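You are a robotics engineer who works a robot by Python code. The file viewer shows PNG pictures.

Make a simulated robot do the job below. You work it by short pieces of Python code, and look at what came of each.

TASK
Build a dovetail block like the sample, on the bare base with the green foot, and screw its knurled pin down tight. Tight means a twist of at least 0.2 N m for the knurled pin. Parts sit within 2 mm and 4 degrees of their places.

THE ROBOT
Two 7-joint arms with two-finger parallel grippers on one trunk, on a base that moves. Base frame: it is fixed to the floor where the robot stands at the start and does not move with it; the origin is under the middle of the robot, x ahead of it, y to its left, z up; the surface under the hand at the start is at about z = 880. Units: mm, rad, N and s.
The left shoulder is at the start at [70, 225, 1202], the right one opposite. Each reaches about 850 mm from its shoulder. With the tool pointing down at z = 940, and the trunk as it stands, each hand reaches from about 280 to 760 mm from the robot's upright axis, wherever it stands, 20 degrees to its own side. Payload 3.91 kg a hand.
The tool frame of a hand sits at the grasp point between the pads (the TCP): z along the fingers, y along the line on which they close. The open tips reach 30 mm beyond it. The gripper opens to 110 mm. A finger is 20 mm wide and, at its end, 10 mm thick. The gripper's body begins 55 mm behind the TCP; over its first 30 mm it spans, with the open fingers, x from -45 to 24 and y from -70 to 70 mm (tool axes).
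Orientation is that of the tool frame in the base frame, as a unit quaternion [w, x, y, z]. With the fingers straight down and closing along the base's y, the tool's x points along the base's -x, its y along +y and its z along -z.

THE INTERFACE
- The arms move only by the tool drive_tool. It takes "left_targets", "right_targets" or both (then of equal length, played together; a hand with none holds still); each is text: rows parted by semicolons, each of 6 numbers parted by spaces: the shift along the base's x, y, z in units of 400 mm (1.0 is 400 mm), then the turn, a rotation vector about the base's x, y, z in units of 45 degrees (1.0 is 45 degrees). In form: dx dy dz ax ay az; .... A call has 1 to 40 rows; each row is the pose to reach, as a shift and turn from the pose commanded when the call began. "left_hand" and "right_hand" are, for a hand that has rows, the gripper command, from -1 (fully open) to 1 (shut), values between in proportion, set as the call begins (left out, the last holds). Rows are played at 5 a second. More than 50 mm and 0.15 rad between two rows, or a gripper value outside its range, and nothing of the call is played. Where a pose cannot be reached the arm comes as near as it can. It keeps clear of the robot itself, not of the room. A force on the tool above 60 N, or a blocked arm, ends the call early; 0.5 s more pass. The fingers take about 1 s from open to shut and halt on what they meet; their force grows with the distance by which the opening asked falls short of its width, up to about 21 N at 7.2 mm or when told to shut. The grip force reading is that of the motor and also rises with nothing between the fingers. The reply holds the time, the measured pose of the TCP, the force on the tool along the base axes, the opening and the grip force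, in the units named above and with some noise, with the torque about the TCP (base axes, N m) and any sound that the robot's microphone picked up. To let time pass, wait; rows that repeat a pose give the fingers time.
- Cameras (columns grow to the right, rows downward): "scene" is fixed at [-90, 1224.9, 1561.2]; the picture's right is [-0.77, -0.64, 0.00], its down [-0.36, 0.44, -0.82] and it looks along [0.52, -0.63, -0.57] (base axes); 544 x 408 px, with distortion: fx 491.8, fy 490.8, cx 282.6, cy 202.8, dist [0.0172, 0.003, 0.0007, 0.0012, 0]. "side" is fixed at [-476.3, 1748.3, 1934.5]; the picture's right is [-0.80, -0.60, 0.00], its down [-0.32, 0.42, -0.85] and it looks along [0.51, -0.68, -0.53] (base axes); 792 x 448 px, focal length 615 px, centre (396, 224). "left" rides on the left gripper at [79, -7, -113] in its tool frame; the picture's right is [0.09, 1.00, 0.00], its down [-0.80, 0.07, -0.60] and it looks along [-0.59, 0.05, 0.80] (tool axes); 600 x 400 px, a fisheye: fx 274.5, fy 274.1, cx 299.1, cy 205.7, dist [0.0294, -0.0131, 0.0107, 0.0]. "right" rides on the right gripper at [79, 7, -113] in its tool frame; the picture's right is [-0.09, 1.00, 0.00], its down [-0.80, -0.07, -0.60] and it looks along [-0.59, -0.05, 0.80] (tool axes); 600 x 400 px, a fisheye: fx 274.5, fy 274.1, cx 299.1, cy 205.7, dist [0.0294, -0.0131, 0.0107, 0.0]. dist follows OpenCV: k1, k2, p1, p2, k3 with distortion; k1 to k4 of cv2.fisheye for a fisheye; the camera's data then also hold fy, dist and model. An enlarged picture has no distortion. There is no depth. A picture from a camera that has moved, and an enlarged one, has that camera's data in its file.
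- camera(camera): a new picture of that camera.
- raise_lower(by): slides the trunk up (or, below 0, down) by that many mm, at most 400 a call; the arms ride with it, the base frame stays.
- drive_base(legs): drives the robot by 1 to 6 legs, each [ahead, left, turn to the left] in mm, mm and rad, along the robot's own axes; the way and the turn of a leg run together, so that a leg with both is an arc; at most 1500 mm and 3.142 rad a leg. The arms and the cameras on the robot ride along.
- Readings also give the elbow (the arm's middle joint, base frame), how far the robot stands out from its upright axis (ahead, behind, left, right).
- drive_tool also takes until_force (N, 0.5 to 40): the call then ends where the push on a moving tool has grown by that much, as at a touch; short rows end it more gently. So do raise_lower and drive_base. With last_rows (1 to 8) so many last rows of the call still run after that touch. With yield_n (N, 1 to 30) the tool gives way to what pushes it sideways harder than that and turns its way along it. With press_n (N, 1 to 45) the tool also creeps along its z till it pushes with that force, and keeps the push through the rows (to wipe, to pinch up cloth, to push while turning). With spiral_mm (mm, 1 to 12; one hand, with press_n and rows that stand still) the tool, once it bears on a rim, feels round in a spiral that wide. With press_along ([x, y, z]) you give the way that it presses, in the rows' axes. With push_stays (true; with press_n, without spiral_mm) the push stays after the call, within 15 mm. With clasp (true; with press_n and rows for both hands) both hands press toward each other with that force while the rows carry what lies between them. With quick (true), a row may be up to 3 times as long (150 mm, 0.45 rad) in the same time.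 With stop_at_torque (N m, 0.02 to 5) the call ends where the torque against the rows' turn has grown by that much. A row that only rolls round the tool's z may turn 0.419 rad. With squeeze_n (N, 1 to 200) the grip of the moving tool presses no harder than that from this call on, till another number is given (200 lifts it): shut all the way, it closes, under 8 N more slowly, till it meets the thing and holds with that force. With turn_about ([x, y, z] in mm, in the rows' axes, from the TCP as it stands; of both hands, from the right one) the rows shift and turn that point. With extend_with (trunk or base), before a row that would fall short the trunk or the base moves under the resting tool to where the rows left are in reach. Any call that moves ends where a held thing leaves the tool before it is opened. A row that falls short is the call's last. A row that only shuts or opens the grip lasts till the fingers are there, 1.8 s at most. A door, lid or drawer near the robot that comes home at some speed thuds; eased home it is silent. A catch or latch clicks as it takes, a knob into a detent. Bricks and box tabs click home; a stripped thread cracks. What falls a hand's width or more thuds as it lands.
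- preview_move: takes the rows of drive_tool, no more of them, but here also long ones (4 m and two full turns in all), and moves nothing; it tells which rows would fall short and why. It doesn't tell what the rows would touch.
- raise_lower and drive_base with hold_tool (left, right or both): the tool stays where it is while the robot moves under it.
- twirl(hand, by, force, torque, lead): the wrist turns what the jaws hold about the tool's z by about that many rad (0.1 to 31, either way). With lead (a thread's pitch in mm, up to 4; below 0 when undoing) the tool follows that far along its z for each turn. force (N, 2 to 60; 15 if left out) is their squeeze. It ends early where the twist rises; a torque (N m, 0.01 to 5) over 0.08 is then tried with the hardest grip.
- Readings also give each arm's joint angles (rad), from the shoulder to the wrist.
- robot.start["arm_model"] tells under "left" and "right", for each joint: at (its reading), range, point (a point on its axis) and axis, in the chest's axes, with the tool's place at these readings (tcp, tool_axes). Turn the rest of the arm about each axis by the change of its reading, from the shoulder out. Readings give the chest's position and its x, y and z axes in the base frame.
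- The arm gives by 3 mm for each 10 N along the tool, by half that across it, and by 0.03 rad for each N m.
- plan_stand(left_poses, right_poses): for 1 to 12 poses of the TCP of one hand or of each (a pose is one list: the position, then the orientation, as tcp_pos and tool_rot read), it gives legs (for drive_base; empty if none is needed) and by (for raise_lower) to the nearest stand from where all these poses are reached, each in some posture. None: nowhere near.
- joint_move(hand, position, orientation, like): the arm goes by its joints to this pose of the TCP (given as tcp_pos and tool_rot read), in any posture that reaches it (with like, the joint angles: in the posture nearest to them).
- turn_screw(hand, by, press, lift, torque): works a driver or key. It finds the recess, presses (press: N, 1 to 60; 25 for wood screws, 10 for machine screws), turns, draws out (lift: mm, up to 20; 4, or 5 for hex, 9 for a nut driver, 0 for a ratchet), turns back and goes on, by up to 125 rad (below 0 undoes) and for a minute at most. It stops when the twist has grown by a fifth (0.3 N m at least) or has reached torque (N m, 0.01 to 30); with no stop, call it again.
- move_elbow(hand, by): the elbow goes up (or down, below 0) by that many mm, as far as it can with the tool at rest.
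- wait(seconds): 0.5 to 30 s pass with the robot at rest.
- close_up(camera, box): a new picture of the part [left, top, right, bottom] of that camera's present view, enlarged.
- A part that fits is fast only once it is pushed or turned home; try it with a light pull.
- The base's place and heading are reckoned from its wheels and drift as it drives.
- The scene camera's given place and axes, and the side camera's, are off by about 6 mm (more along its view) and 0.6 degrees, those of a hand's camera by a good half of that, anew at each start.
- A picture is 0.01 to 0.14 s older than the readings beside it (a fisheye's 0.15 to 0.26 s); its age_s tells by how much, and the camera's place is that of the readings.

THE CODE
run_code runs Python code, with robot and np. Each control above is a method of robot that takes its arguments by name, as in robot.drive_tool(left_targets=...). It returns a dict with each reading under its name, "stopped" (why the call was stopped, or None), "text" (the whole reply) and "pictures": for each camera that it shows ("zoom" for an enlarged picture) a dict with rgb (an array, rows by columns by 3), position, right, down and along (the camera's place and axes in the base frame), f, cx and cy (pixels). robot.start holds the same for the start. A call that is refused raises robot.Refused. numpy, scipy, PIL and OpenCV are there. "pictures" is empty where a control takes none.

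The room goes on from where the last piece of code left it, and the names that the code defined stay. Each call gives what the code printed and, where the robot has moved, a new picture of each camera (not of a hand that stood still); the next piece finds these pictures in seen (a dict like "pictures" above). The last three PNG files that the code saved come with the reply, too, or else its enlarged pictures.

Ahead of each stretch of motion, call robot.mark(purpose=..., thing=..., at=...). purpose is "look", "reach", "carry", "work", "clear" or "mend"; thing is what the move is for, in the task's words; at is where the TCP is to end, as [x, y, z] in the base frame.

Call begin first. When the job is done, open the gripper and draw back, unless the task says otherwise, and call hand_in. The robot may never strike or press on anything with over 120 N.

Request:
begin()

```text
The code runs in /workdir/runs/start0.
time_s: 0.0
left_tcp_pos: [342.0, 380.6, 1215.7]
left_tool_rot: [-0.001, 0.001, 1.0, -0.001]
left_contact_force: [-0.7, 0.2, -0.4]
left_torque: [-0.02, 0.0, -0.02]
left_width: 110.0
left_grasp_force: 0.0
left_joint angles: [0.213, 2.539, 0.093, 1.962, -1.447, 1.005, 1.967]
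left_elbow: [34.3, 394.1, 1448.7]
right_tcp_pos: [374.6, 40.5, 1148.8]
right_tool_rot: [0.0, 0.0, 1.0, -0.001]
right_contact_force: [-0.6, 0.2, 0.0]
right_torque: [0.01, -0.01, 0.0]
right_width: 110.0
right_grasp_force: 0.0
right_joint angles: [2.531, 0.119, -1.878, 1.785, -1.159, 0.888, -3.005]
right_elbow: [247.6, -240.3, 1444.9]
trunk travel left (down, up): [-697.0, 243.0]
robot x, y, heading: [-1.1, -2.6, 0.002]
stands out: [419.0, 265.0, 470.0, 303.0]
chest position: [2.5, 2.1, 1201.9]
chest axes: [[1.0, 0.0, -0.0028], [0.0, 1.0, -0.0016], [0.0028, 0.0016, 1.0]]
at 0 s; pictures: scene, right, left, side
```

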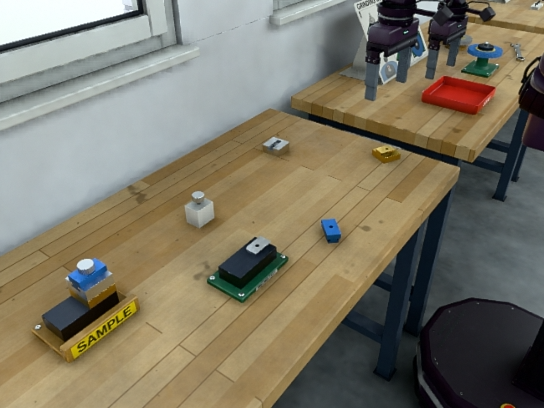

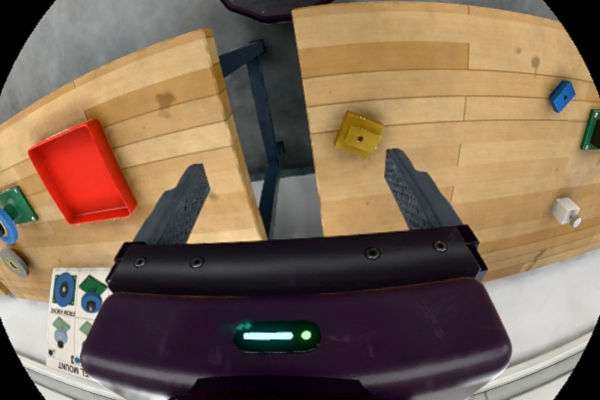

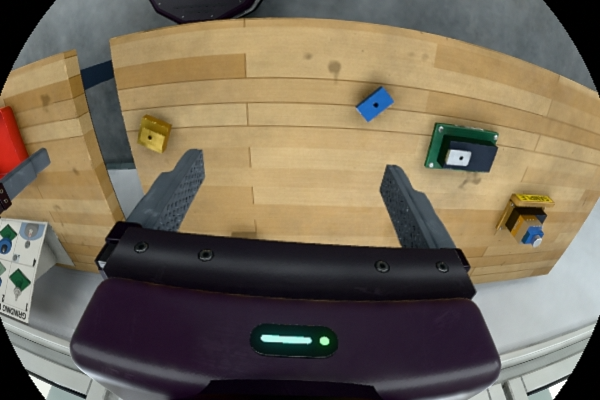

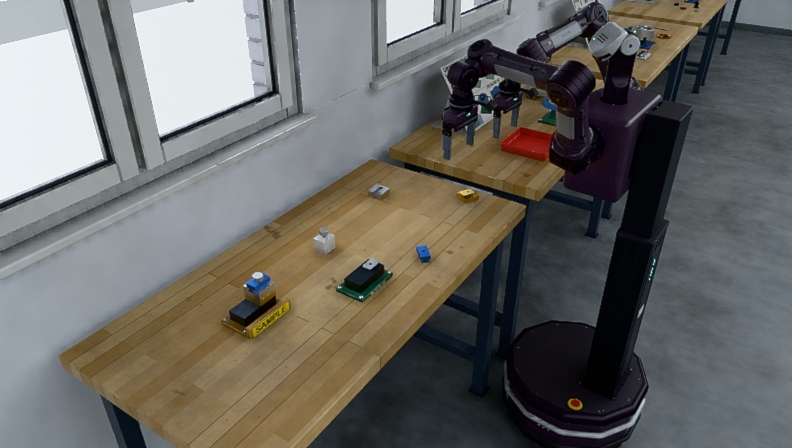

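```python
from PIL import Image
import cv2, os
print(robot.start.keys())
print(robot.start["arm_model"])
print({k:{kk:vv for kk,vv in v.items() if kk!='rgb'} for k,v in robot.start['pictures'].items()})
Z={}
def cu(cam,box,name):
    r=robot.close_up(camera=cam,box=box)
    p=r['pictures']['zoom']
    Z[name]=p
    Image.fromarray(p['rgb']).save(name+'.png')
    print(name,p['rgb'].shape,{k:v for k,v in p.items() if k!='rgb'})
    return p
cu('scene',[25,250,150,365],'s_sample')
cu('scene',[200,225,300,305],'s_base')
cu('side',[215,260,305,340],'d_sample')
```

```text
dict_keys(['stopped', 'text', 'time_s', 'left_tcp_pos', 'left_tool_rot', 'left_contact_force', 'left_torque', 'left_width', 'left_grasp_force', 'left_joint angles', 'left_elbow', 'right_tcp_pos', 'right_tool_rot', 'right_contact_force', 'right_torque', 'right_width', 'right_grasp_force', 'right_joint angles', 'right_elbow', 'trunk travel left (down, up)', 'robot x, y, heading', 'stands out', 'chest position', 'chest axes', 'pictures', 'arm_model'])
{'left': {'at': [0.21328, 2.54015, 0.09303, 1.9621, -1.44635, 1.00514, 1.96734], 'range': [[-1.15192, 2.96706], [-0.40143, 2.56563], [-2.56563, 2.56563], [0.03491, 2.51327], [-1.46608, 1.46608], [-2.00713, 2.00713], [-3.00197, 3.00197]], 'point': [[66.7, 153.1, 0.6], [66.7, 223.1, 0.7], [50.8, 273.9, 73.3], [32.8, 390.9, 247.9], [309.4, 319.1, 246.9], [334.0, 377.6, 207.0], [334.3, 377.7, 152.0]], 'axis': [[0.0, -1.0, -0.0016], [0.9767, -0.0003, 0.2144], [0.1768, -0.5645, -0.8063], [0.2114, 0.8218, -0.529], [-0.2032, -0.4925, -0.8463], [-0.9224, 0.3862, -0.0033], [-0.0045, -0.0023, 1.0]], 'slides': [False, False, False, False, False, False, False], 'tcp': [334.9, 378.0, 17.0], 'tool_axes': [[-1.0, 0.0001, -0.0045], [0.0001, 1.0, 0.0023], [0.0045, 0.0023, -1.0]]},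 'right': {'at': [2.52985, 0.11921, -1.87728, 1.78565, -1.1589, 0.8882, -3.00493], 'range': [[-1.15192, 2.96706], [-0.40143, 2.56563], [-2.56563, 2.56563], [0.03491, 2.51327], [-1.46608, 1.46608], [-2.00713, 2.00713], [-3.00197, 3.00197]], 'point': [[66.7, -156.9, 0.1], [66.7, -226.9, 0.0], [117.8, -237.7, 73.3], [243.3, -244.1, 242.7], [308.2, 28.5, 187.1], [366.0, 36.6, 140.1], [366.3, 36.7, 85.1]], 'axis': [[0.0, -1.0, -0.0016], [0.8203, 0.0009, -0.572], [0.5679, -0.1203, 0.8142], [-0.7615, 0.2986, 0.5753], [0.6215, 0.0844, 0.7789], [-0.1363, 0.9907, 0.0014], [0.0045, 0.002, -1.0]], 'slides': [False, False, False, False, False, False, False], 'tcp': [366.9, 37.0, -49.9], 'tool_axes': [[-1.0, 0.0001, -0.0045], [0.0001, 1.0, 0.002], [0.0045, 0.002, -1.0]]}}
{'scene': {'position': array([ -90. , 1224.9, 1561.2]), 'right': array([-0.7724, -0.6352,  0.    ]), 'down': array([-0.3631,  0.4415, -0.8205]), 'along': array([ 0.5212, -0.6337, -0.5716]), 'f': 491.8, 'cx': 282.6, 'cy': 202.8, 'fy': 490.8, 'dist': array([0.0172, 0.003 , 0.0007, 0.0012, 0.    ]), 'model': 'radial', 'age_s': 0.04}, 'right': {'position': array([ 295.5,   47.4, 1261.2]), 'right': array([ 0.0869,  0.9962, -0.0014]), 'down': array([ 0.8015, -0.0691,  0.594 ]), 'along': array([ 0.5917, -0.0527, -0.8045]), 'f': 274.5, 'cx': 299.1, 'cy': 205.7, 'fy': 274.1, 'dist': array([ 0.0294, -0.0131,  0.0107,  0.    ]), 'model': 'fisheye', 'age_s': 0.195}, 'left': {'position': array([ 264.9,  373.6, 1329. ]), 'right': array([-8.93e-02,  9.96e-01, -7.00e-04]), 'down': array([0.8026, 0.0723, 0.5922]), 'along': array([ 0.5898,  0.0523, -0.8059]), 'f': 274.5, 'cx': 299.1, 'cy': 205.7, 'fy': 274.1, 'dist': array([ 0.0294, -0.0131,  0.0107,  0.    ]), 'model': 'fisheye', 'age_s': 0.229}, 'side': {'position': array([-476.3, 1748.3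, 1934.5]), 'right': array([-0.7999, -0.6001,  0.    ]), 'down': array([-0.3181,  0.424 , -0.848 ]), 'along': array([ 0.5089, -0.6783, -0.53  ]), 'f': 615.4, 'cx': 396.0, 'cy': 224.0, 'age_s': 0.048}}
s_sample (410, 544, 3) {'position': array([ -90. , 1224.9, 1561.2]), 'right': array([-0.7724, -0.6352,  0.    ]), 'down': array([-0.3631,  0.4415, -0.8205]), 'along': array([ 0.5212, -0.6337, -0.5716]), 'f': 1751.8, 'cx': 964.9, 'cy': -167.6, 'age_s': 0.04}
s_base (410, 544, 3) {'position': array([ -90. , 1224.9, 1561.2]), 'right': array([-0.7724, -0.6352,  0.    ]), 'down': array([-0.3631,  0.4415, -0.8205]), 'along': array([ 0.5212, -0.6337, -0.5716]), 'f': 2516.3, 'cx': 438.7, 'cy': -114.0, 'age_s': 0.04}
d_sample (448, 792, 3) {'position': array([-476.3, 1748.3, 1934.5]), 'right': array([-0.7999, -0.6001,  0.    ]), 'down': array([-0.3181,  0.424 , -0.848 ]), 'along': array([ 0.5089, -0.6783, -0.53  ]), 'f': 3446.4, 'cx': 1157.6, 'cy': -201.6, 'age_s': 0.048}
at 0 s; pictures: s_sample.png, s_base.png, d_sample.png
```

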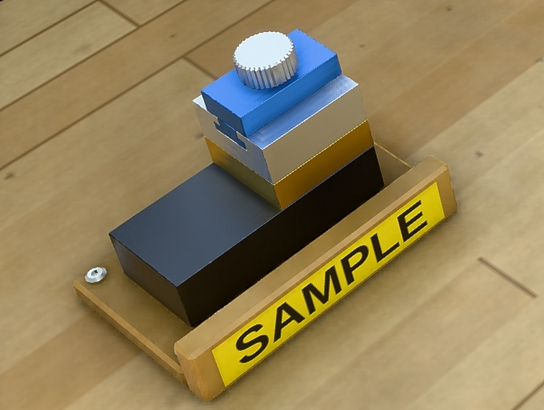

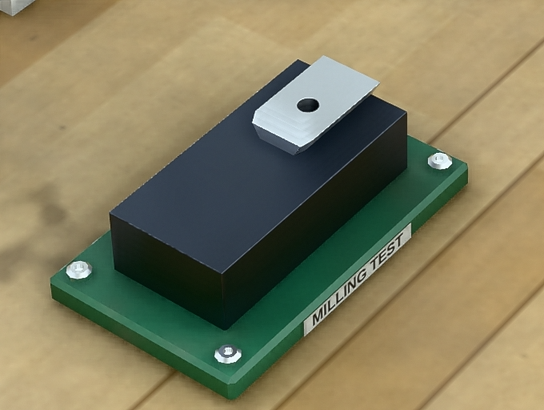

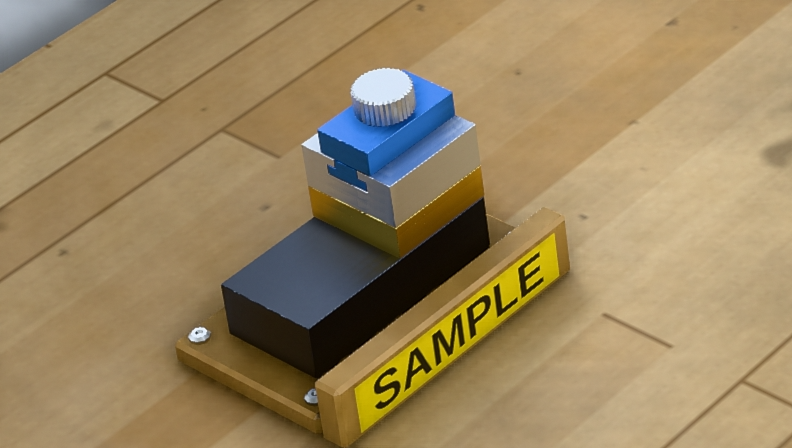

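```python
cu('scene',[365,135,410,172],'s_brass')
cu('scene',[255,128,300,165],'s_silver')
cu('scene',[308,212,353,249],'s_blue')
```

```text
s_brass (410, 544, 3) {'position': array([ -90. , 1224.9, 1561.2]), 'right': array([-0.7724, -0.6352,  0.    ]), 'down': array([-0.3631,  0.4415, -0.8205]), 'along': array([ 0.5212, -0.6337, -0.5716]), 'f': 5440.6, 'cx': -886.8, 'cy': 750.9, 'age_s': 0.04}
s_silver (410, 544, 3) {'position': array([ -90. , 1224.9, 1561.2]), 'right': array([-0.7724, -0.6352,  0.    ]), 'down': array([-0.3631,  0.4415, -0.8205]), 'along': array([ 0.5212, -0.6337, -0.5716]), 'f': 5428.4, 'cx': 328.1, 'cy': 827.4, 'age_s': 0.04}
s_blue (410, 544, 3) {'position': array([ -90. , 1224.9, 1561.2]), 'right': array([-0.7724, -0.6352,  0.    ]), 'down': array([-0.3631,  0.4415, -0.8205]), 'along': array([ 0.5212, -0.6337, -0.5716]), 'f': 5428.4, 'cx': -256.4, 'cy': -101.4, 'age_s': 0.04}
at 0 s; pictures: s_brass.png, s_silver.png, s_blue.png
```

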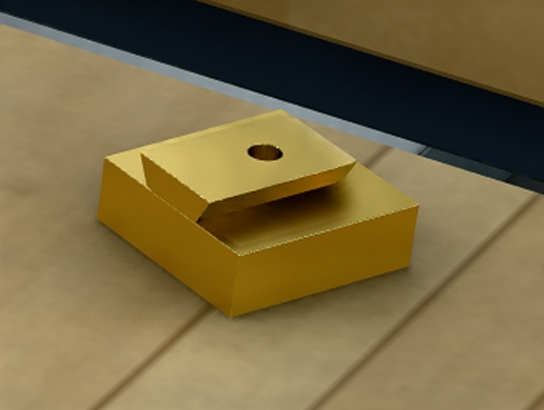

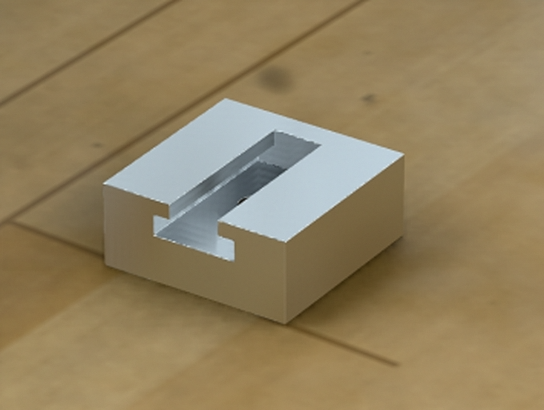

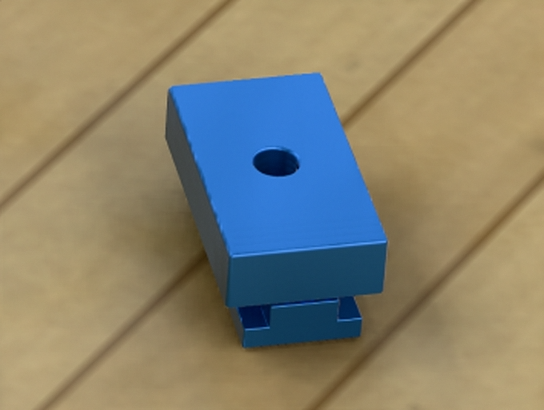

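```python
cu('scene',[175,185,225,232],'s_pin')
cu('right',[325,100,395,165],'r_brass')
cu('left',[490,180,570,260],'l_sample')
```

```text
s_pin (410, 544, 3) {'position': array([ -90. , 1224.9, 1561.2]), 'right': array([-0.7724, -0.6352,  0.    ]), 'down': array([-0.3631,  0.4415, -0.8205]), 'along': array([ 0.5212, -0.6337, -0.5716]), 'f': 4275.4, 'cx': 990.0, 'cy': 155.0, 'age_s': 0.04}
r_brass (600, 600, 3) {'position': array([ 295.5,   47.4, 1261.2]), 'right': array([ 0.0869,  0.9962, -0.0014]), 'down': array([ 0.8015, -0.0691,  0.594 ]), 'along': array([ 0.5917, -0.0527, -0.8045]), 'f': 2098.4, 'cx': -200.2, 'cy': 898.9, 'age_s': 0.195}
l_sample (600, 600, 3) {'position': array([ 264.9,  373.6, 1329. ]), 'right': array([-8.93e-02,  9.96e-01, -7.00e-04]), 'down': array([0.8026, 0.0723, 0.5922]), 'along': array([ 0.5898,  0.0523, -0.8059]), 'f': 930.6, 'cx': -764.3, 'cy': 226.7, 'age_s': 0.229}
at 0 s; pictures: s_pin.png, r_brass.png, l_sample.png
```

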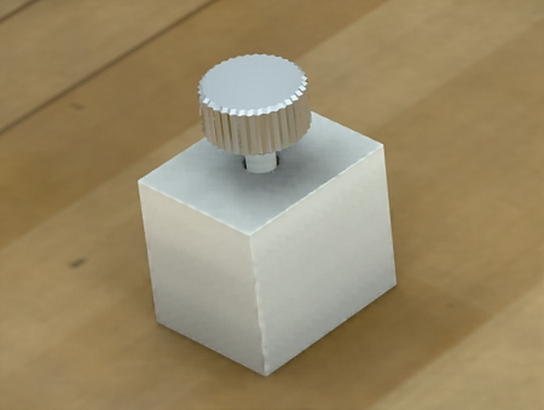

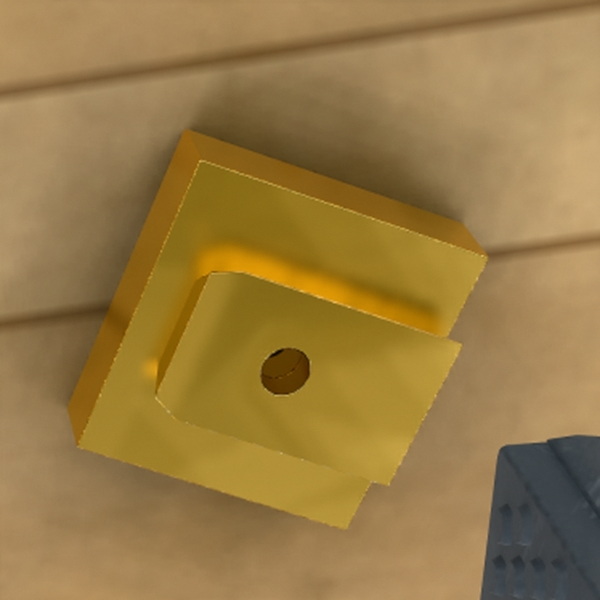

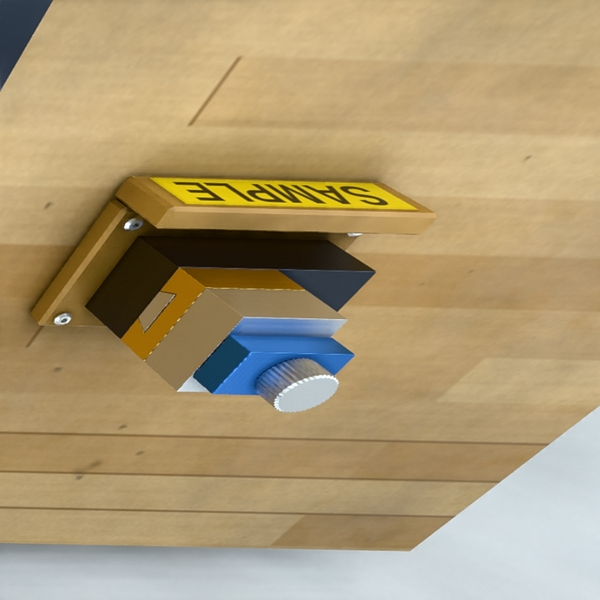

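```python
cu('left',[415,110,510,185],'l_base')
cu('left',[345,80,405,130],'l_blue')
cu('left',[125,105,185,160],'l_brass')
```

```text
l_base (600, 600, 3) {'position': array([ 264.9,  373.6, 1329. ]), 'right': array([-8.93e-02,  9.96e-01, -7.00e-04]), 'down': array([0.8026, 0.0723, 0.5922]), 'along': array([ 0.5898,  0.0523, -0.8059]), 'f': 1098.5, 'cx': -492.0, 'cy': 592.0, 'age_s': 0.229}
l_blue (600, 600, 3) {'position': array([ 264.9,  373.6, 1329. ]), 'right': array([-8.93e-02,  9.96e-01, -7.00e-04]), 'down': array([0.8026, 0.0723, 0.5922]), 'along': array([ 0.5898,  0.0523, -0.8059]), 'f': 2238.3, 'cx': -379.7, 'cy': 1197.3, 'age_s': 0.229}
l_brass (600, 600, 3) {'position': array([ 264.9,  373.6, 1329. ]), 'right': array([-8.93e-02,  9.96e-01, -7.00e-04]), 'down': array([0.8026, 0.0723, 0.5922]), 'along': array([ 0.5898,  0.0523, -0.8059]), 'f': 1870.6, 'cx': 1428.7, 'cy': 880.1, 'age_s': 0.229}
at 0 s; pictures: l_base.png, l_blue.png, l_brass.png
```

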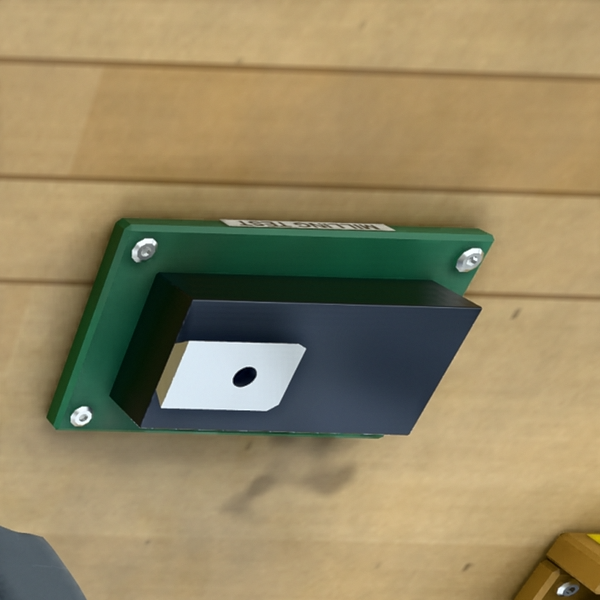

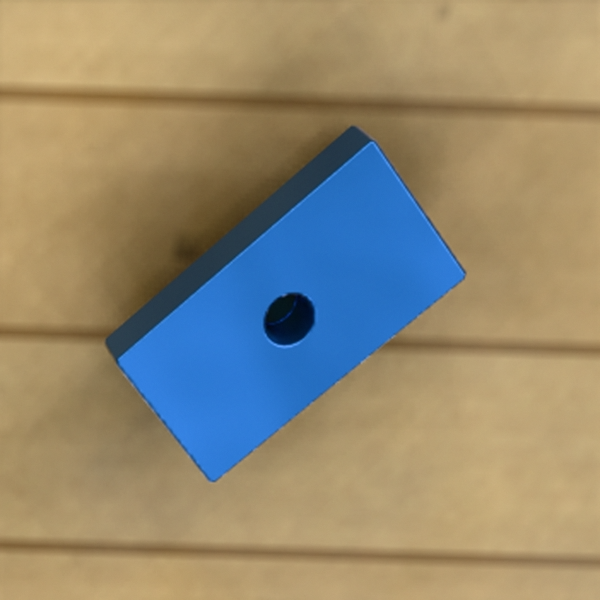

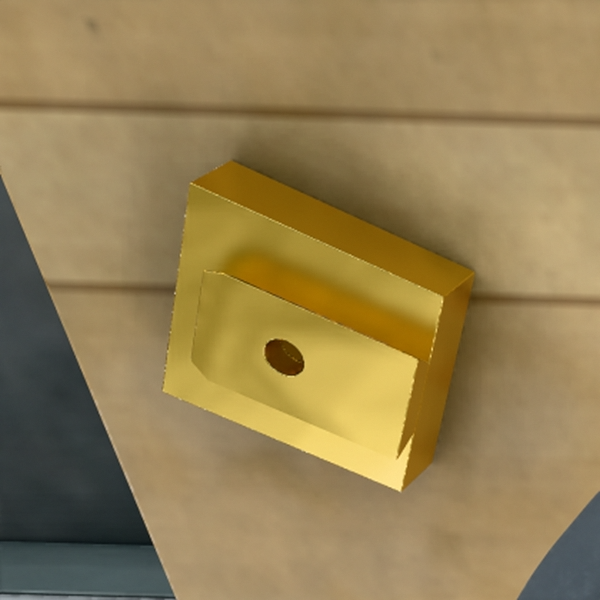

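```python
from scipy.spatial.transform import Rotation as Rot
from scipy.optimize import least_squares
np.set_printoptions(precision=2,suppress=True,linewidth=160)
P0=robot.start['pictures']
def ray(p,u,v):
    fy=p.get('fy',p['f'])
    if 'dist' in p:
        K=np.array([[p['f'],0,p['cx']],[0,fy,p['cy']],[0,0,1.]])
        pt=np.array([[[u,v]]],float)
        if p['model']=='fisheye': x,y=cv2.fisheye.undistortPoints(pt,K,np.array(p['dist'],float))[0,0]
        else: x,y=cv2.undistortPoints(pt,K,np.array(p['dist'],float))[0,0]
    else:
        x,y=(u-p['cx'])/p['f'],(v-p['cy'])/fy
    d=x*p['right']+y*p['down']+p['along']
    return np.array(p['position'],float),d/np.linalg.norm(d)
def onz(p,u,v,z):
    o,d=ray(p,u,v); return o+d*(z-o[2])/d[2]
def tri(*obs):
    A=np.zeros((3,3));b=np.zeros(3);rs=[ray(*o) for o in obs]
    for o,d in rs:
        M=np.eye(3)-np.outer(d,d);A+=M;b+=M@o
    X=np.linalg.solve(A,b)
    return X,[round(float(np.linalg.norm(np.cross(X-o,d))),1) for o,d in rs]
print('brass hole',tri((Z['s_brass'],265,152),(Z['r_brass'],285,371),(Z['l_brass'],284,357)))
print('brass hole',tri((Z['r_brass'],285,371),(Z['l_brass'],284,357)))
print('blue hole',tri((Z['s_blue'],276,161),(Z['l_blue'],289,320)))
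print('base hole',tri((Z['s_base'],308,105),(Z['l_base'],244.5,376.5)))
print('sample pin',tri((Z['s_sample'],264,49),(Z['l_sample'],307,393),(Z['d_sample'],382,86)))
print('silver',onz(Z['s_silver'],286,323,880),onz(Z['s_silver'],105,264,880),onz(Z['s_silver'],402,236,880))
print('pin holder',onz(Z['s_pin'],266,376,880),onz(Z['s_pin'],157,321,880),onz(Z['s_pin'],396,285,880))
print('table corner',onz(P0['scene'],460,168,880),onz(P0['scene'],262,402,880),onz(P0['scene'],271,109,880))
print('leg',onz(P0['scene'],386,380,0),onz(P0['scene'],374,372,0),onz(P0['scene'],396,372,0),onz(P0['side'],480,398,0),onz(P0['side'],490,392,0))
cu('side',[440,280,680,448],'d_robotbase')
cu('scene',[330,250,544,408],'s_robotbase')
```

```text
brass hole (array([447.48, 120.81, 908.53]), [1.9, 1.3, 2.4])
brass hole (array([449.13, 120.51, 903.42]), [0.1, 0.1])
blue hole (array([366.33, 504.19, 908.19]), [0.7, 0.7])
base hole (array([425.51, 676.56, 933.87]), [1.0, 1.0])
sample pin (array([565.55, 952.01, 994.59]), [3.7, 0.2, 3.8])
silver [681.37 303.82 880.  ] [737.1  309.87 880.  ] [687.31 249.53 880.  ]
pin holder [612.52 666.51 880.  ] [652.31 668.61 880.  ] [615.09 617.38 880.  ]
table corner [267.2   39.98 880.  ] [216.72 901.77 880.  ] [909.8   70.36 880.  ]
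leg [322.76 129.72   0.  ] [373.99 127.94   0.  ] [311.35  75.98   0.  ] [302.2  139.09   0.  ] [285.51  86.34   0.  ]
d_robotbase (448, 792, 3) {'position': array([-476.3, 1748.3, 1934.5]), 'right': array([-0.8, -0.6,  0. ]), 'down': array([-0.32,  0.42, -0.85]), 'along': array([ 0.51, -0.68, -0.53]), 'f': 1641.2, 'cx': -41.3, 'cy': -149.3, 'age_s': 0.048}
s_robotbase (410, 544, 3) {'position': array([ -90. , 1224.9, 1561.2]), 'right': array([-0.77, -0.64,  0.  ]), 'down': array([-0.36,  0.44, -0.82]), 'along': array([ 0.52, -0.63, -0.57]), 'f': 1259.6, 'cx': -120.7, 'cy': -117.5, 'age_s': 0.04}
at 0 s; pictures: d_robotbase.png, s_robotbase.png
```

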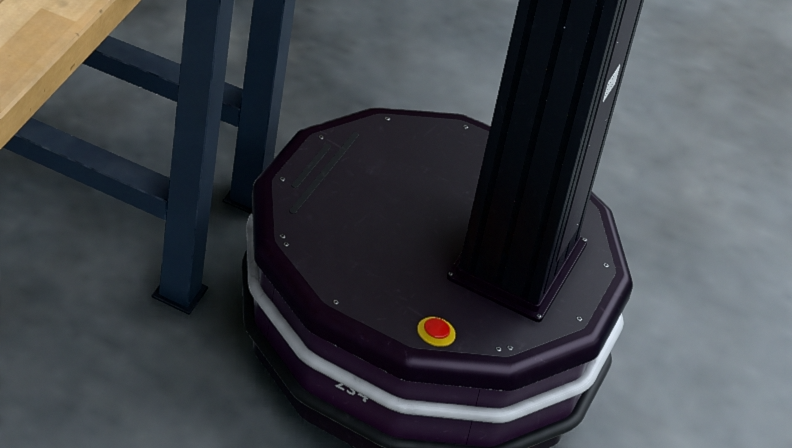

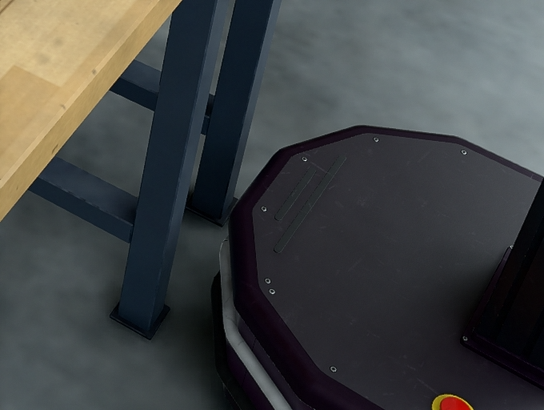

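```python
def cu(cam,box,name,save=True):
    r=robot.close_up(camera=cam,box=[int(round(b)) for b in box])
    p=r['pictures']['zoom']; p['cam']=cam
    Z[name]=p
    if save: Image.fromarray(p['rgb']).save(name+'.png')
    return p
for k in Z: Z[k]['cam']={'s':'scene','d':'side','l':'left','r':'right'}[k[0]]
r=robot.close_up(camera='scene',box=[55,252,125,315]); print(r['text']); print(r.keys())
cu('scene',[55,252,125,315],'s_sample2')
cu('side',[332,252,398,305],'d_base',False)
cu('side',[450,183,485,208],'d_brass',False)
cu('side',[362,179,397,204],'d_silver',False)
cu('side',[406,241,441,266],'d_blue',False)
cu('side',[305,223,345,257],'d_pin',False)
cu('right',[540,72,586,118],'r_blue')
cu('right',[545,190,590,235],'r_pin')
```

```text
6.50 times; it has an f, cx and cy of its own
dict_keys(['stopped', 'text', '6.50 times; it has an f, cx and cy of its own', 'pictures'])
at 0 s; pictures: s_sample2.png, r_blue.png, r_pin.png
```

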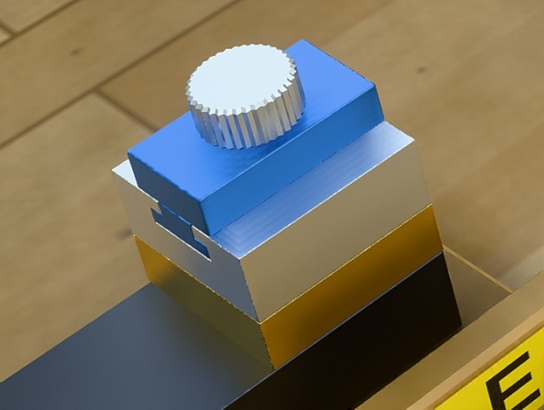

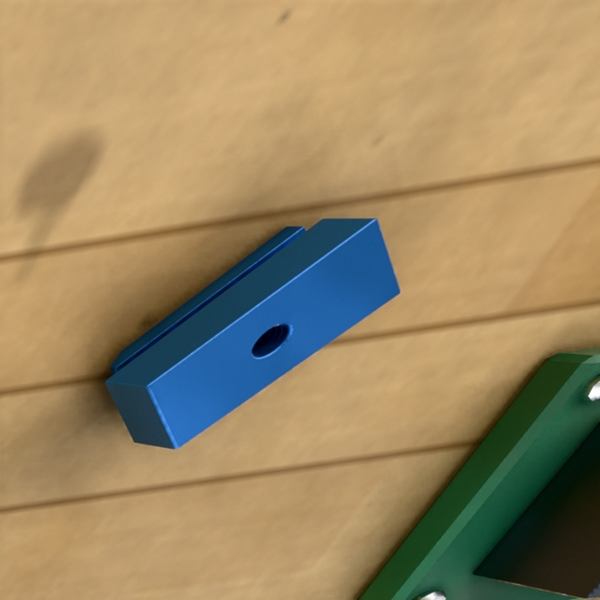

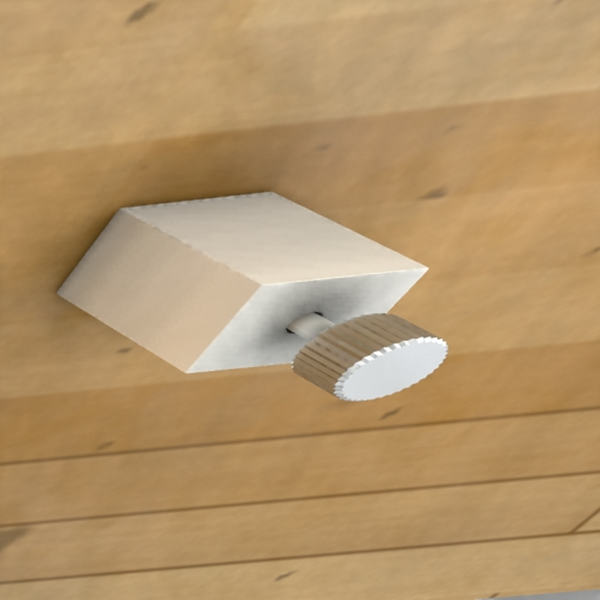

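```python
D=dict(zt=880,S=50,hb=42,tg=10,L2=85,hd=8,wd=26,wdb=18,Ld=19,c1=4,c2=1.5,h1=16,h2=22,wn=14,wT=22,dT=10,dN=4.5,Ls=19,wB=28,h3=12,hT=10,wTb=21,wnb=13,tT=4.5,
       ha=36,hbb=44,hh=45,pz=65,spz=110,shb=42,
       base_x=425,base_y=677,base_a=0.05,brass_x=448,brass_y=120,brass_a=1.17,silver_x=710,silver_y=280,silver_a=0.1,blue_x=366,blue_y=504,blue_a=0.75,
       hold_x=632,hold_y=643,hold_a=0.05,samp_x=565,samp_y=952,samp_a=0.05)
OBS=[]
def ob(img,obj,*lst):
    for uv,e in lst: OBS.append((img,obj,np.array(uv,float),compile(e,'e','eval'),e))
ob('s_base','base',((110,213),'s,L2,hb'),((222,273),'-s,L2,hb'),((407,111),'-s,-s,hb'),((298,59),'s,-s,hb'),((115,268),'s,L2,tg'),((225,329),'-s,L2,tg'),((406,166),'-s,-s,tg'),
   ((324,55),'wd/2,-s,hb+hd'),((380,82),'-wd/2,-s,hb+hd'),((308,105),'0,0,hb+hd'))
ob('l_base','base',((193,299),'-s,-s,hb'),((481,308),'-s,L2,hb'),((411,435),'s,L2,hb'),((141,427),'s,-s,hb'),((159,272),'-s,-s,tg'),((110,396),'s,-s,tg'),((433,281),'-s,L2,tg'),
   ((187,341),'-wd/2,-s,hb+hd'),((161,407),'wd/2,-s,hb+hd'),((244.5,376.5),'0,0,hb+hd'))
ob('r_brass','brass',((201,160),'-s,s,h1'),((487,256),'s,s,h1'),((347,529),'s,-s,h1'),((78,447),'-s,-s,h1'),((187,129),'-s,s,0'),((462,221),'s,s,0'),((68,409),'-s,-s,0'),
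   ((462,344),'s,wd/2,h1+hd'),((389,486),'s,-wd/2,h1+hd'),((238,272),'-Ld+c1,wd/2,h1+hd'),((211,273),'-Ld,wd/2-c2,h1+hd'),((156,397),'-Ld,-wd/2+c2,h1+hd'),((176,417),'-Ld+c1,-wd/2,h1+hd'),((285,371),'0,0,h1+hd'))
ob('l_brass','brass',((191,183),'-s,s,h1'),((443,297),'s,s,h1'),((401,491),'s,-s,h1'),((163,391),'-s,-s,h1'),((234,161),'-s,s,0'),((476,272),'s,s,0'),((433,461),'s,-s,0'),
   ((417,359),'s,wd/2,h1+hd'),((397,458),'s,-wd/2,h1+hd'),((284,357),'0,0,h1+hd'))
ob('s_brass','brass',((106,157),'s,-s,h1'),((238,255),'s,s,h1'),((419,205),'-s,s,h1'),((97,219),'s,-s,0'),((231,318),'s,s,0'),((410,266),'-s,s,0'),((140,151),'s,-wd/2,h1+hd'),((209,203),'s,wd/2,h1+hd'),
   ((148,187),'s,-wdb/2,h1'),((196,223),'s,wdb/2,h1'),((265,152),'0,0,h1+hd'))
ob('s_silver','silver',((104,184),'s,s,h2'),((286,241),'-s,s,h2'),((405,153),'-s,-s,h2'),((226,98),'s,-s,h2'),((105,264),'s,s,0'),((286,323),'-s,s,0'),((402,236),'-s,-s,0'),
   ((168,204),'wn/2,s,h2'),((219,220),'-wn/2,s,h2'),((275,129),'wn/2,-Ls,h2'),((322,144),'-wn/2,-Ls,h2'),((153,236),'wT/2,s,h2-dT'),((234,261),'-wT/2,s,h2-dT'),((153,214),'wT/2,s,h2-dN'),((234,240),'-wT/2,s,h2-dN'))
ob('s_blue','blue',((230,256),'wB/2,s,hT+h3'),((387,241),'-wB/2,s,hT+h3'),((320,73),'-wB/2,-s,hT+h3'),((171,88),'wB/2,-s,hT+h3'),((227,307),'wB/2,s,hT'),((383,292),'-wB/2,s,hT'),
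   ((245,348),'wTb/2,s,0'),((360,336),'-wTb/2,s,0'),((245,329),'wTb/2,s,tT'),((361,318),'-wTb/2,s,tT'),((270,326),'wnb/2,s,tT'),((338,320),'-wnb/2,s,tT'),((276,161),'0,0,hT+h3'))
ob('l_blue','blue',((374,141),'-wB/2,s,hT+h3'),((466,274),'wB/2,s,hT+h3'),((213,483),'wB/2,-s,hT+h3'),((118,360),'-wB/2,-s,hT+h3'),((353,125),'-wB/2,s,hT'),((106,342),'-wB/2,-s,hT'),((289,320),'0,0,hT+h3'))
ob('r_blue','blue',((377,219),'-wB/2,s,hT+h3'),((400,292),'wB/2,s,hT+h3'),((176,448),'wB/2,-s,hT+h3'),((149,386),'-wB/2,-s,hT+h3'),((325,219),'-wB/2,s,hT'),((106,381),'-wB/2,-s,hT'),((133,441),'wB/2,-s,hT'))
ob('s_pin','hold',((139,181),'ha/2,hbb/2,hh'),((250,235),'-ha/2,hbb/2,hh'),((384,145),'-ha/2,-hbb/2,hh'),((157,321),'ha/2,hbb/2,0'),((266,376),'-ha/2,hbb/2,0'),((396,285),'-ha/2,-hbb/2,0'),((252,81),'0,0,pz'))
ob('r_pin','hold',((262,284),'-ha/2,-hbb/2,hh'),((429,268),'-ha/2,hbb/2,hh'),((188,373),'ha/2,-hbb/2,hh'),((122,208),'-ha/2,-hbb/2,0'),((272,192),'-ha/2,hbb/2,0'),((57,292),'ha/2,-hbb/2,0'),((391,369),'0,0,pz'))
ob('s_sample2','samp',((112,169),'s,s,shb+h1+h2'),((240,260),'-s,s,shb+h1+h2'),((415,140),'-s,-s,shb+h1+h2'),((134,235),'s,s,shb+h1'),((260,323),'-s,s,shb+h1'),((431,204),'-s,-s,shb+h1'),
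   ((150,282),'s,s,shb'),((274,370),'-s,s,shb'),((443,251),'-s,-s,shb'),((127,152),'wB/2,s,shb+h1+h2+h3'),((201,202),'-wB/2,s,shb+h1+h2+h3'),((375,85),'-wB/2,-s,shb+h1+h2+h3'),((303,39),'wB/2,-s,shb+h1+h2+h3'),((243,78),'0,0,spz'))
ob('l_sample','samp',((180,267),'-s,-s,shb'),((278,269),'-s,s,shb'),((125,337),'s,-s,shb'),((207,288),'-s,-s,shb+h1'),((146,360),'s,-s,shb+h1'),((305,290),'-s,s,shb+h1'),((244,317),'-s,-s,shb+h1+h2'),((179,392),'s,-s,shb+h1+h2'),((347,319),'-s,s,shb+h1+h2'),
   ((255,353),'-wB/2,-s,shb+h1+h2+h3'),((214,394),'wB/2,-s,shb+h1+h2+h3'),((355,355),'-wB/2,s,shb+h1+h2+h3'),((376,271),'-s,L2,shb'),((307,393),'0,0,spz'))
ob('d_sample','samp',((302,145),'s,s,shb+h1+h2'),((389,186),'-s,s,shb+h1+h2'),((476,124),'-s,-s,shb+h1+h2'),((314,217),'s,s,shb'),((398,257),'-s,s,shb'),((485,197),'-s,-s,shb'),((222,284),'s,L2,shb'),((309,329),'-s,L2,shb'),((382,86),'0,0,spz'))
def camRT(p):
    R=np.array([p['right'],p['down'],p['along']],float).T
    U,_,Vt=np.linalg.svd(R); return U@Vt,np.array(p['position'],float)
def proj(p,X,e=np.zeros(6)):
    R,t=camRT(p); t=t+R@e[:3]; R=R@Rot.from_rotvec(e[3:]).as_matrix()
    c=(np.atleast_2d(X)-t)@R
    return np.c_[p['f']*c[:,0]/c[:,2]+p['cx'],p['f']*c[:,1]/c[:,2]+p['cy']]
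def Rz(a): return np.array([[np.cos(a),-np.sin(a),0],[np.sin(a),np.cos(a),0],[0,0,1.]])
keys=list(D); cams=['scene','side','left','right']
def unpack(x):
    d=dict(zip(keys,x)); d['s']=d['S']/2
    return d,{c:x[len(keys)+6*i:len(keys)+6*i+6] for i,c in enumerate(cams)}
def res(x):
    d,E=unpack(x); r=[]
    for img,o,uv,c,_ in OBS:
        X=Rz(d[o+'_a'])@np.array(eval(c,{},d))+[d[o+'_x'],d[o+'_y'],d['zt']]
        r+=list((proj(Z[img],X,E[Z[img]['cam']])[0]-uv)/1.0)
    for c in cams:
        k=1 if c in('scene','side') else .55
        r+=list(E[c][:3]/(4*k))+list(E[c][3:]/(0.007*k))
    r.append((d['zt']-880)/4)
    return np.array(r)
sol=least_squares(res,np.r_[list(D.values()),np.zeros(24)],loss='soft_l1',x_scale='jac')
D1,E1=unpack(sol.x); sd=np.sqrt(np.diag(np.linalg.inv(sol.jac.T@sol.jac)))
print(', '.join(f"{k}={D1[k]:.3f}±{s_:.2f}" for k,s_ in zip(keys,sd)))
for c in cams: print(c,E1[c][:3],np.degrees(E1[c][3:]))
rr=res(sol.x)[:2*len(OBS)].reshape(-1,2); print('rms',rr.std())
for o,r_ in zip(OBS,rr):
    if np.abs(r_).max()>2: print(o[0],o[2],o[4],r_)
```

```text
zt=879.352±1.90, S=55.037±0.18, hb=41.367±0.34, tg=12.878±0.39, L2=85.170±0.32, hd=7.932±0.17, wd=27.977±0.20, wdb=19.919±0.53, Ld=19.936±0.18, c1=4.650±0.33, c2=2.087±0.27, h1=18.015±0.16, h2=23.905±0.19, wn=14.969±0.42, wT=24.579±0.38, dT=10.614±0.30, dN=4.458±0.25, Ls=20.442±0.40, wB=30.883±0.17, h3=13.053±0.20, hT=10.244±0.28, wTb=23.196±0.25, wnb=13.620±0.34, tT=4.597±0.24, ha=39.335±0.28, hbb=49.112±0.28, hh=45.178±0.24, pz=69.616±0.44, spz=110.606±0.67, shb=41.430±0.53, base_x=424.842±1.89, base_y=677.817±1.82, base_a=0.061±0.00, brass_x=446.741±1.85, brass_y=120.639±1.77, brass_a=1.174±0.00, silver_x=703.695±2.33, silver_y=289.778±1.98, silver_a=0.114±0.00, blue_x=365.448±1.72, blue_y=504.347±1.57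, blue_a=0.843±0.00, hold_x=625.744±2.22, hold_y=649.917±1.93, hold_a=0.058±0.00, samp_x=567.284±2.38, samp_y=955.542±2.43, samp_a=0.061±0.00
scene [-1.4   0.74 -1.84] [-0.25  0.09 -0.33]
side [-0.42  1.03  2.05] [-0.   -0.21 -0.1 ]
left [-0.07 -0.31  0.  ] [ 0.15 -0.12 -0.05]
right [-0.42  0.51 -0.67] [0.29 0.08 0.03]
rms 0.9394437681045613
l_base [187. 341.] -wd/2,-s,hb+hd [ 2.37 -0.22]
r_brass [462. 221.] s,s,0 [-0.22  2.03]
r_brass [389. 486.] s,-wd/2,h1+hd [-0.13 -2.14]
r_brass [238. 272.] -Ld+c1,wd/2,h1+hd [ 2.45 -0.5 ]
s_brass [410. 266.] -s,s,0 [-2.01  0.71]
s_blue [171.  88.] wB/2,-s,hT+h3 [-0.58 -2.29]
r_blue [325. 219.] -wB/2,s,hT [-2.21 -0.98]
s_pin [252.  81.] 0,0,pz [0.81 3.48]
l_sample [125. 337.] s,-s,shb [-3.52  2.31]
l_sample [255. 353.] -wB/2,-s,shb+h1+h2+h3 [-3.58 -1.73]
d_sample [398. 257.] -s,s,shb [2.8 1.8]
at 0 s; pictures: none, as the robot has not moved
```

```python
AM=robot.start['arm_model']
def fk(q,hand='right'):
    m=AM[hand]; R=np.eye(3); t=np.zeros(3); pts=[]
    for i in range(7):
        a=np.array(m['axis'][i]); a=a/np.linalg.norm(a); p=np.array(m['point'][i])
        pts.append(R@p+t)
        Ri=Rot.from_rotvec(a*(q[i]-m['at'][i])).as_matrix()
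        t=t+R@(p-Ri@p); R=R@Ri
    return R@np.array(m['tcp'])+t, R@np.array(m['tool_axes']).T, np.array(pts)
RD=np.diag([-1.,1,-1])
def Rtool(psi): return Rz(psi)@RD
def q2R(q): return Rot.from_quat([q[1],q[2],q[3],q[0]]).as_matrix()
def R2q(R): x,y,z,w=Rot.from_matrix(R).as_quat(); return [float(w),float(x),float(y),float(z)]
def rows_txt(rows): return '; '.join(' '.join(f'{v:.6f}' for v in np.r_[np.array(r[:3])/400,np.array(r[3:])/(np.pi/4)]) for r in rows)
p0=np.array(robot.start['right_tcp_pos'])
for psi in (D1['brass_a']-np.pi/2, D1['brass_a']-1.5*np.pi):
    tgt=np.array([446.7,120.6,980]); n=8
    rows=[np.r_[(tgt-p0)*k/n,0,0,psi*k/n] for k in range(1,n+1)]+[np.r_[tgt-p0-[0,0,68],0,0,psi]]
    print(np.degrees(psi),robot.preview_move(right_targets=rows_txt(rows))['text'])
a=D1['base_a']
for off in (0,-np.pi):
    poses=[[422,730,955]+R2q(Rtool(a-np.pi/2+off)),[425,678,955]+R2q(Rtool(a-np.pi/2+off)),[704,290,913]+R2q(Rtool(.114+off)),[704,290,1000]+R2q(Rtool(.114+off)),[372,675,975]+R2q(Rtool(a+off)),
       [365,504,920]+R2q(Rtool(.843-np.pi/2+off)),[626,650,965]+R2q(Rtool(-1.5+off)),[626,650,1070]+R2q(Rtool(-1.5+off)),[425,678,1080]+R2q(Rtool(-1.5+off))]
    print(robot.plan_stand(right_poses=poses)['text'])
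```

```text
-22.735594203419925 every row is in reach
-202.73559420341994 every row is in reach
legs: [[150.0, 375.0, 0.0], [0.0, 0.0, 0.524]]
by: 0.0
legs: [[150.0, 375.0, 0.0], [0.0, 0.0, 0.524]]
by: 0.0
at 0 s; pictures: scene, side
```

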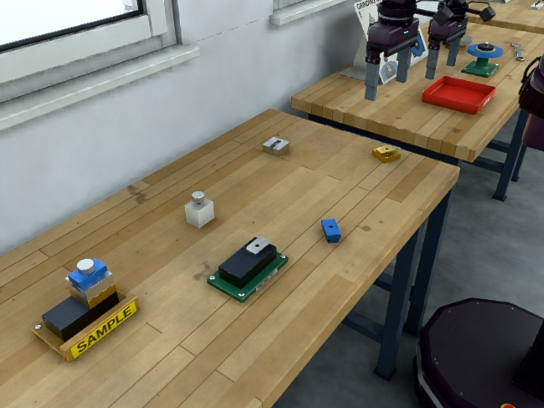

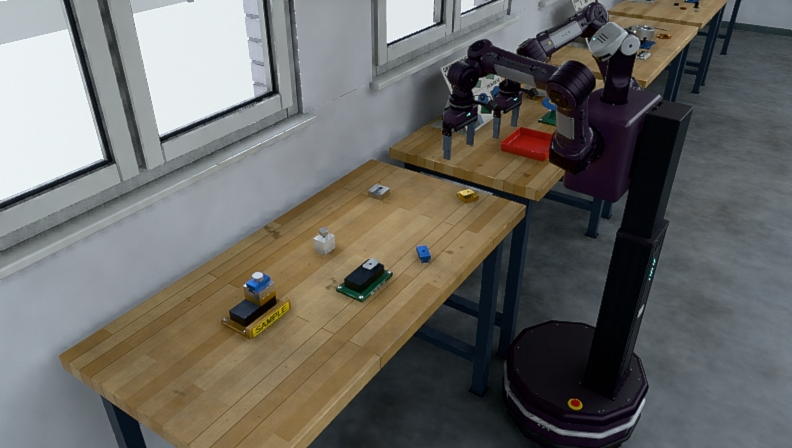

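```python
RNG=np.array(AM['right']['range'])
def ik(pos,R,q0,w=3.0):
    mid=RNG.mean(1); half=(RNG[:,1]-RNG[:,0])/2
    def f(q):
        p,Rq,_=fk(q)
        return np.r_[p-pos,300*Rot.from_matrix(Rq@R.T).as_rotvec(),w*((q-mid)/half)**3]
    s=least_squares(f,np.clip(q0,RNG[:,0]+1e-3,RNG[:,1]-1e-3),bounds=(RNG[:,0],RNG[:,1]))
    return s.x,np.linalg.norm(s.fun[:6])
def evalstand(x,y,h,dz=0,off=-np.pi):
    q=np.array(AM['right']['at']); q[6]=0 if off else -2
    for nm,p,psi in [('brassin',[422,730,955],a-np.pi/2),('silver',[704,290,913],.114),('silverup',[690,300,1000],.114),('silverin',[372,675,975],a),('blue',[365,504,920],.843-np.pi/2),('bluein',[422,730,997],a-np.pi/2),('pin',[626,650,965],-1.0),('pinup',[626,650,1050],-1.0),('pinin',[425,678,1075],-1.0)]:
        pl=Rz(-h)@(np.array(p)-[x+6,y+4,1200+dz])
        q,e=ik(pl,Rtool(psi+off-h),q)
        print('  ',nm,q,round(e,1))
for st in [(40,580,0),(40,520,0.3),(70,560,0.0),(60,560,0.2)]:
    print(st); evalstand(*st)
p=cu('side',[520,40,720,230],'d_trunk')
for u,v in [(565,187),(612,205)]:
    o,d=ray(P0['side'],u,v); print([ (o+d*(yy-o[1])/d[1]) for yy in (100,140)])
```

```text
(40, 580, 0)
   brassin [ 2.01 -0.28 -1.94  1.48 -1.11  0.47  1.73] 0.1
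   silver [ 1.71  0.23 -2.41  0.59 -1.18  0.73 -1.24] 0.1
   silverup [ 1.94  0.28 -2.45  0.81 -1.25  0.78 -1.19] 0.1
   silverin [ 2.14 -0.1  -1.9   1.85 -1.04  0.44  0.34] 0.0
   blue [ 2.01  0.44 -2.06  2.27 -1.1   0.13  0.92] 0.0
   bluein [ 2.14 -0.26 -1.93  1.5  -1.09  0.58  1.75] 0.1
   pin [ 1.9  -0.35 -2.37  0.78 -1.08  0.85  0.65] 0.2
   pinup [ 2.12 -0.37 -2.48  0.85 -0.96  1.09  0.76] 0.2
   pinin [ 2.37 -0.08 -1.92  1.67 -1.06  0.75  1.23] 0.0
(40, 520, 0.3)
   brassin [ 2.01 -0.1  -2.    1.55 -1.1   0.45  1.9 ] 0.0
   silver [ 1.84  0.82 -2.18  1.14 -1.27  0.33 -1.07] 0.0
   silverup [ 2.13  0.79 -2.36  1.27 -1.34  0.47 -1.01] 0.0
   silverin [ 2.14  0.04 -1.96  1.9  -1.05  0.42  0.53] 0.0
   blue [ 2.01  0.57 -2.08  2.39 -1.13  0.08  1.2 ] 0.1
   bluein [ 2.13 -0.1  -1.99  1.57 -1.1   0.56  1.92] 0.0
   pin [ 1.93  0.01 -2.23  1.06 -1.16  0.63  0.78] 0.1
   pinup [ 2.13 -0.04 -2.33  1.06 -1.16  0.86  0.79] 0.1
   pinin [ 2.36  0.08 -1.99  1.74 -1.08  0.72  1.41] 0.0
(70, 560, 0.0)
   brassin [ 2.02 -0.34 -1.9   1.5  -1.11  0.46  1.81] 0.1
   silver [ 1.77  0.39 -2.22  0.9  -1.22  0.5  -1.14] 0.0
   silverup [ 2.02  0.39 -2.35  1.07 -1.24  0.64 -1.06] 0.0
   silverin [ 2.15 -0.17 -1.85  1.86 -1.04  0.44  0.44] 0.0
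   blue [ 2.01  0.34 -2.03  2.32 -1.08  0.11  1.07] 0.0
   bluein [ 2.16 -0.32 -1.88  1.52 -1.08  0.58  1.83] 0.1
   pin [ 1.93 -0.32 -2.24  0.9  -1.13  0.74  0.7 ] 0.1
   pinup [ 2.15 -0.35 -2.34  0.94 -1.04  1.    0.78] 0.2
   pinin [ 2.38 -0.12 -1.86  1.69 -1.04  0.75  1.33] 0.0
(60, 560, 0.2)
   brassin [ 2.03 -0.11 -1.96  1.67 -1.09  0.42  1.92] 0.0
   silver [ 1.83  0.76 -2.19  1.13 -1.26  0.35 -1.12] 0.0
   silverup [ 2.12  0.74 -2.36  1.26 -1.32  0.5  -1.06] 0.0
   silverin [ 2.15  0.03 -1.92  2.   -1.04  0.4   0.54] 0.0
   blue [ 2.01  0.58 -2.07  2.45 -1.14  0.06  1.14] 0.1
   bluein [ 2.15 -0.09 -1.94  1.68 -1.08  0.53  1.94] 0.0
   pin [ 1.96  0.02 -2.19  1.17 -1.15  0.59  0.79] 0.0
   pinup [ 2.16 -0.03 -2.27  1.18 -1.14  0.81  0.79] 0.1
   pinin [ 2.38  0.09 -1.93  1.84 -1.07  0.71  1.41] 0.0
[array([ 108.86,  100.  , 1025.49]), array([  94.66,  140.  , 1047.55])]
[array([ -41.46,  100.  , 1013.85]), array([ -52.01,  140.  , 1036.19])]
at 0 s; pictures: d_trunk.png
```

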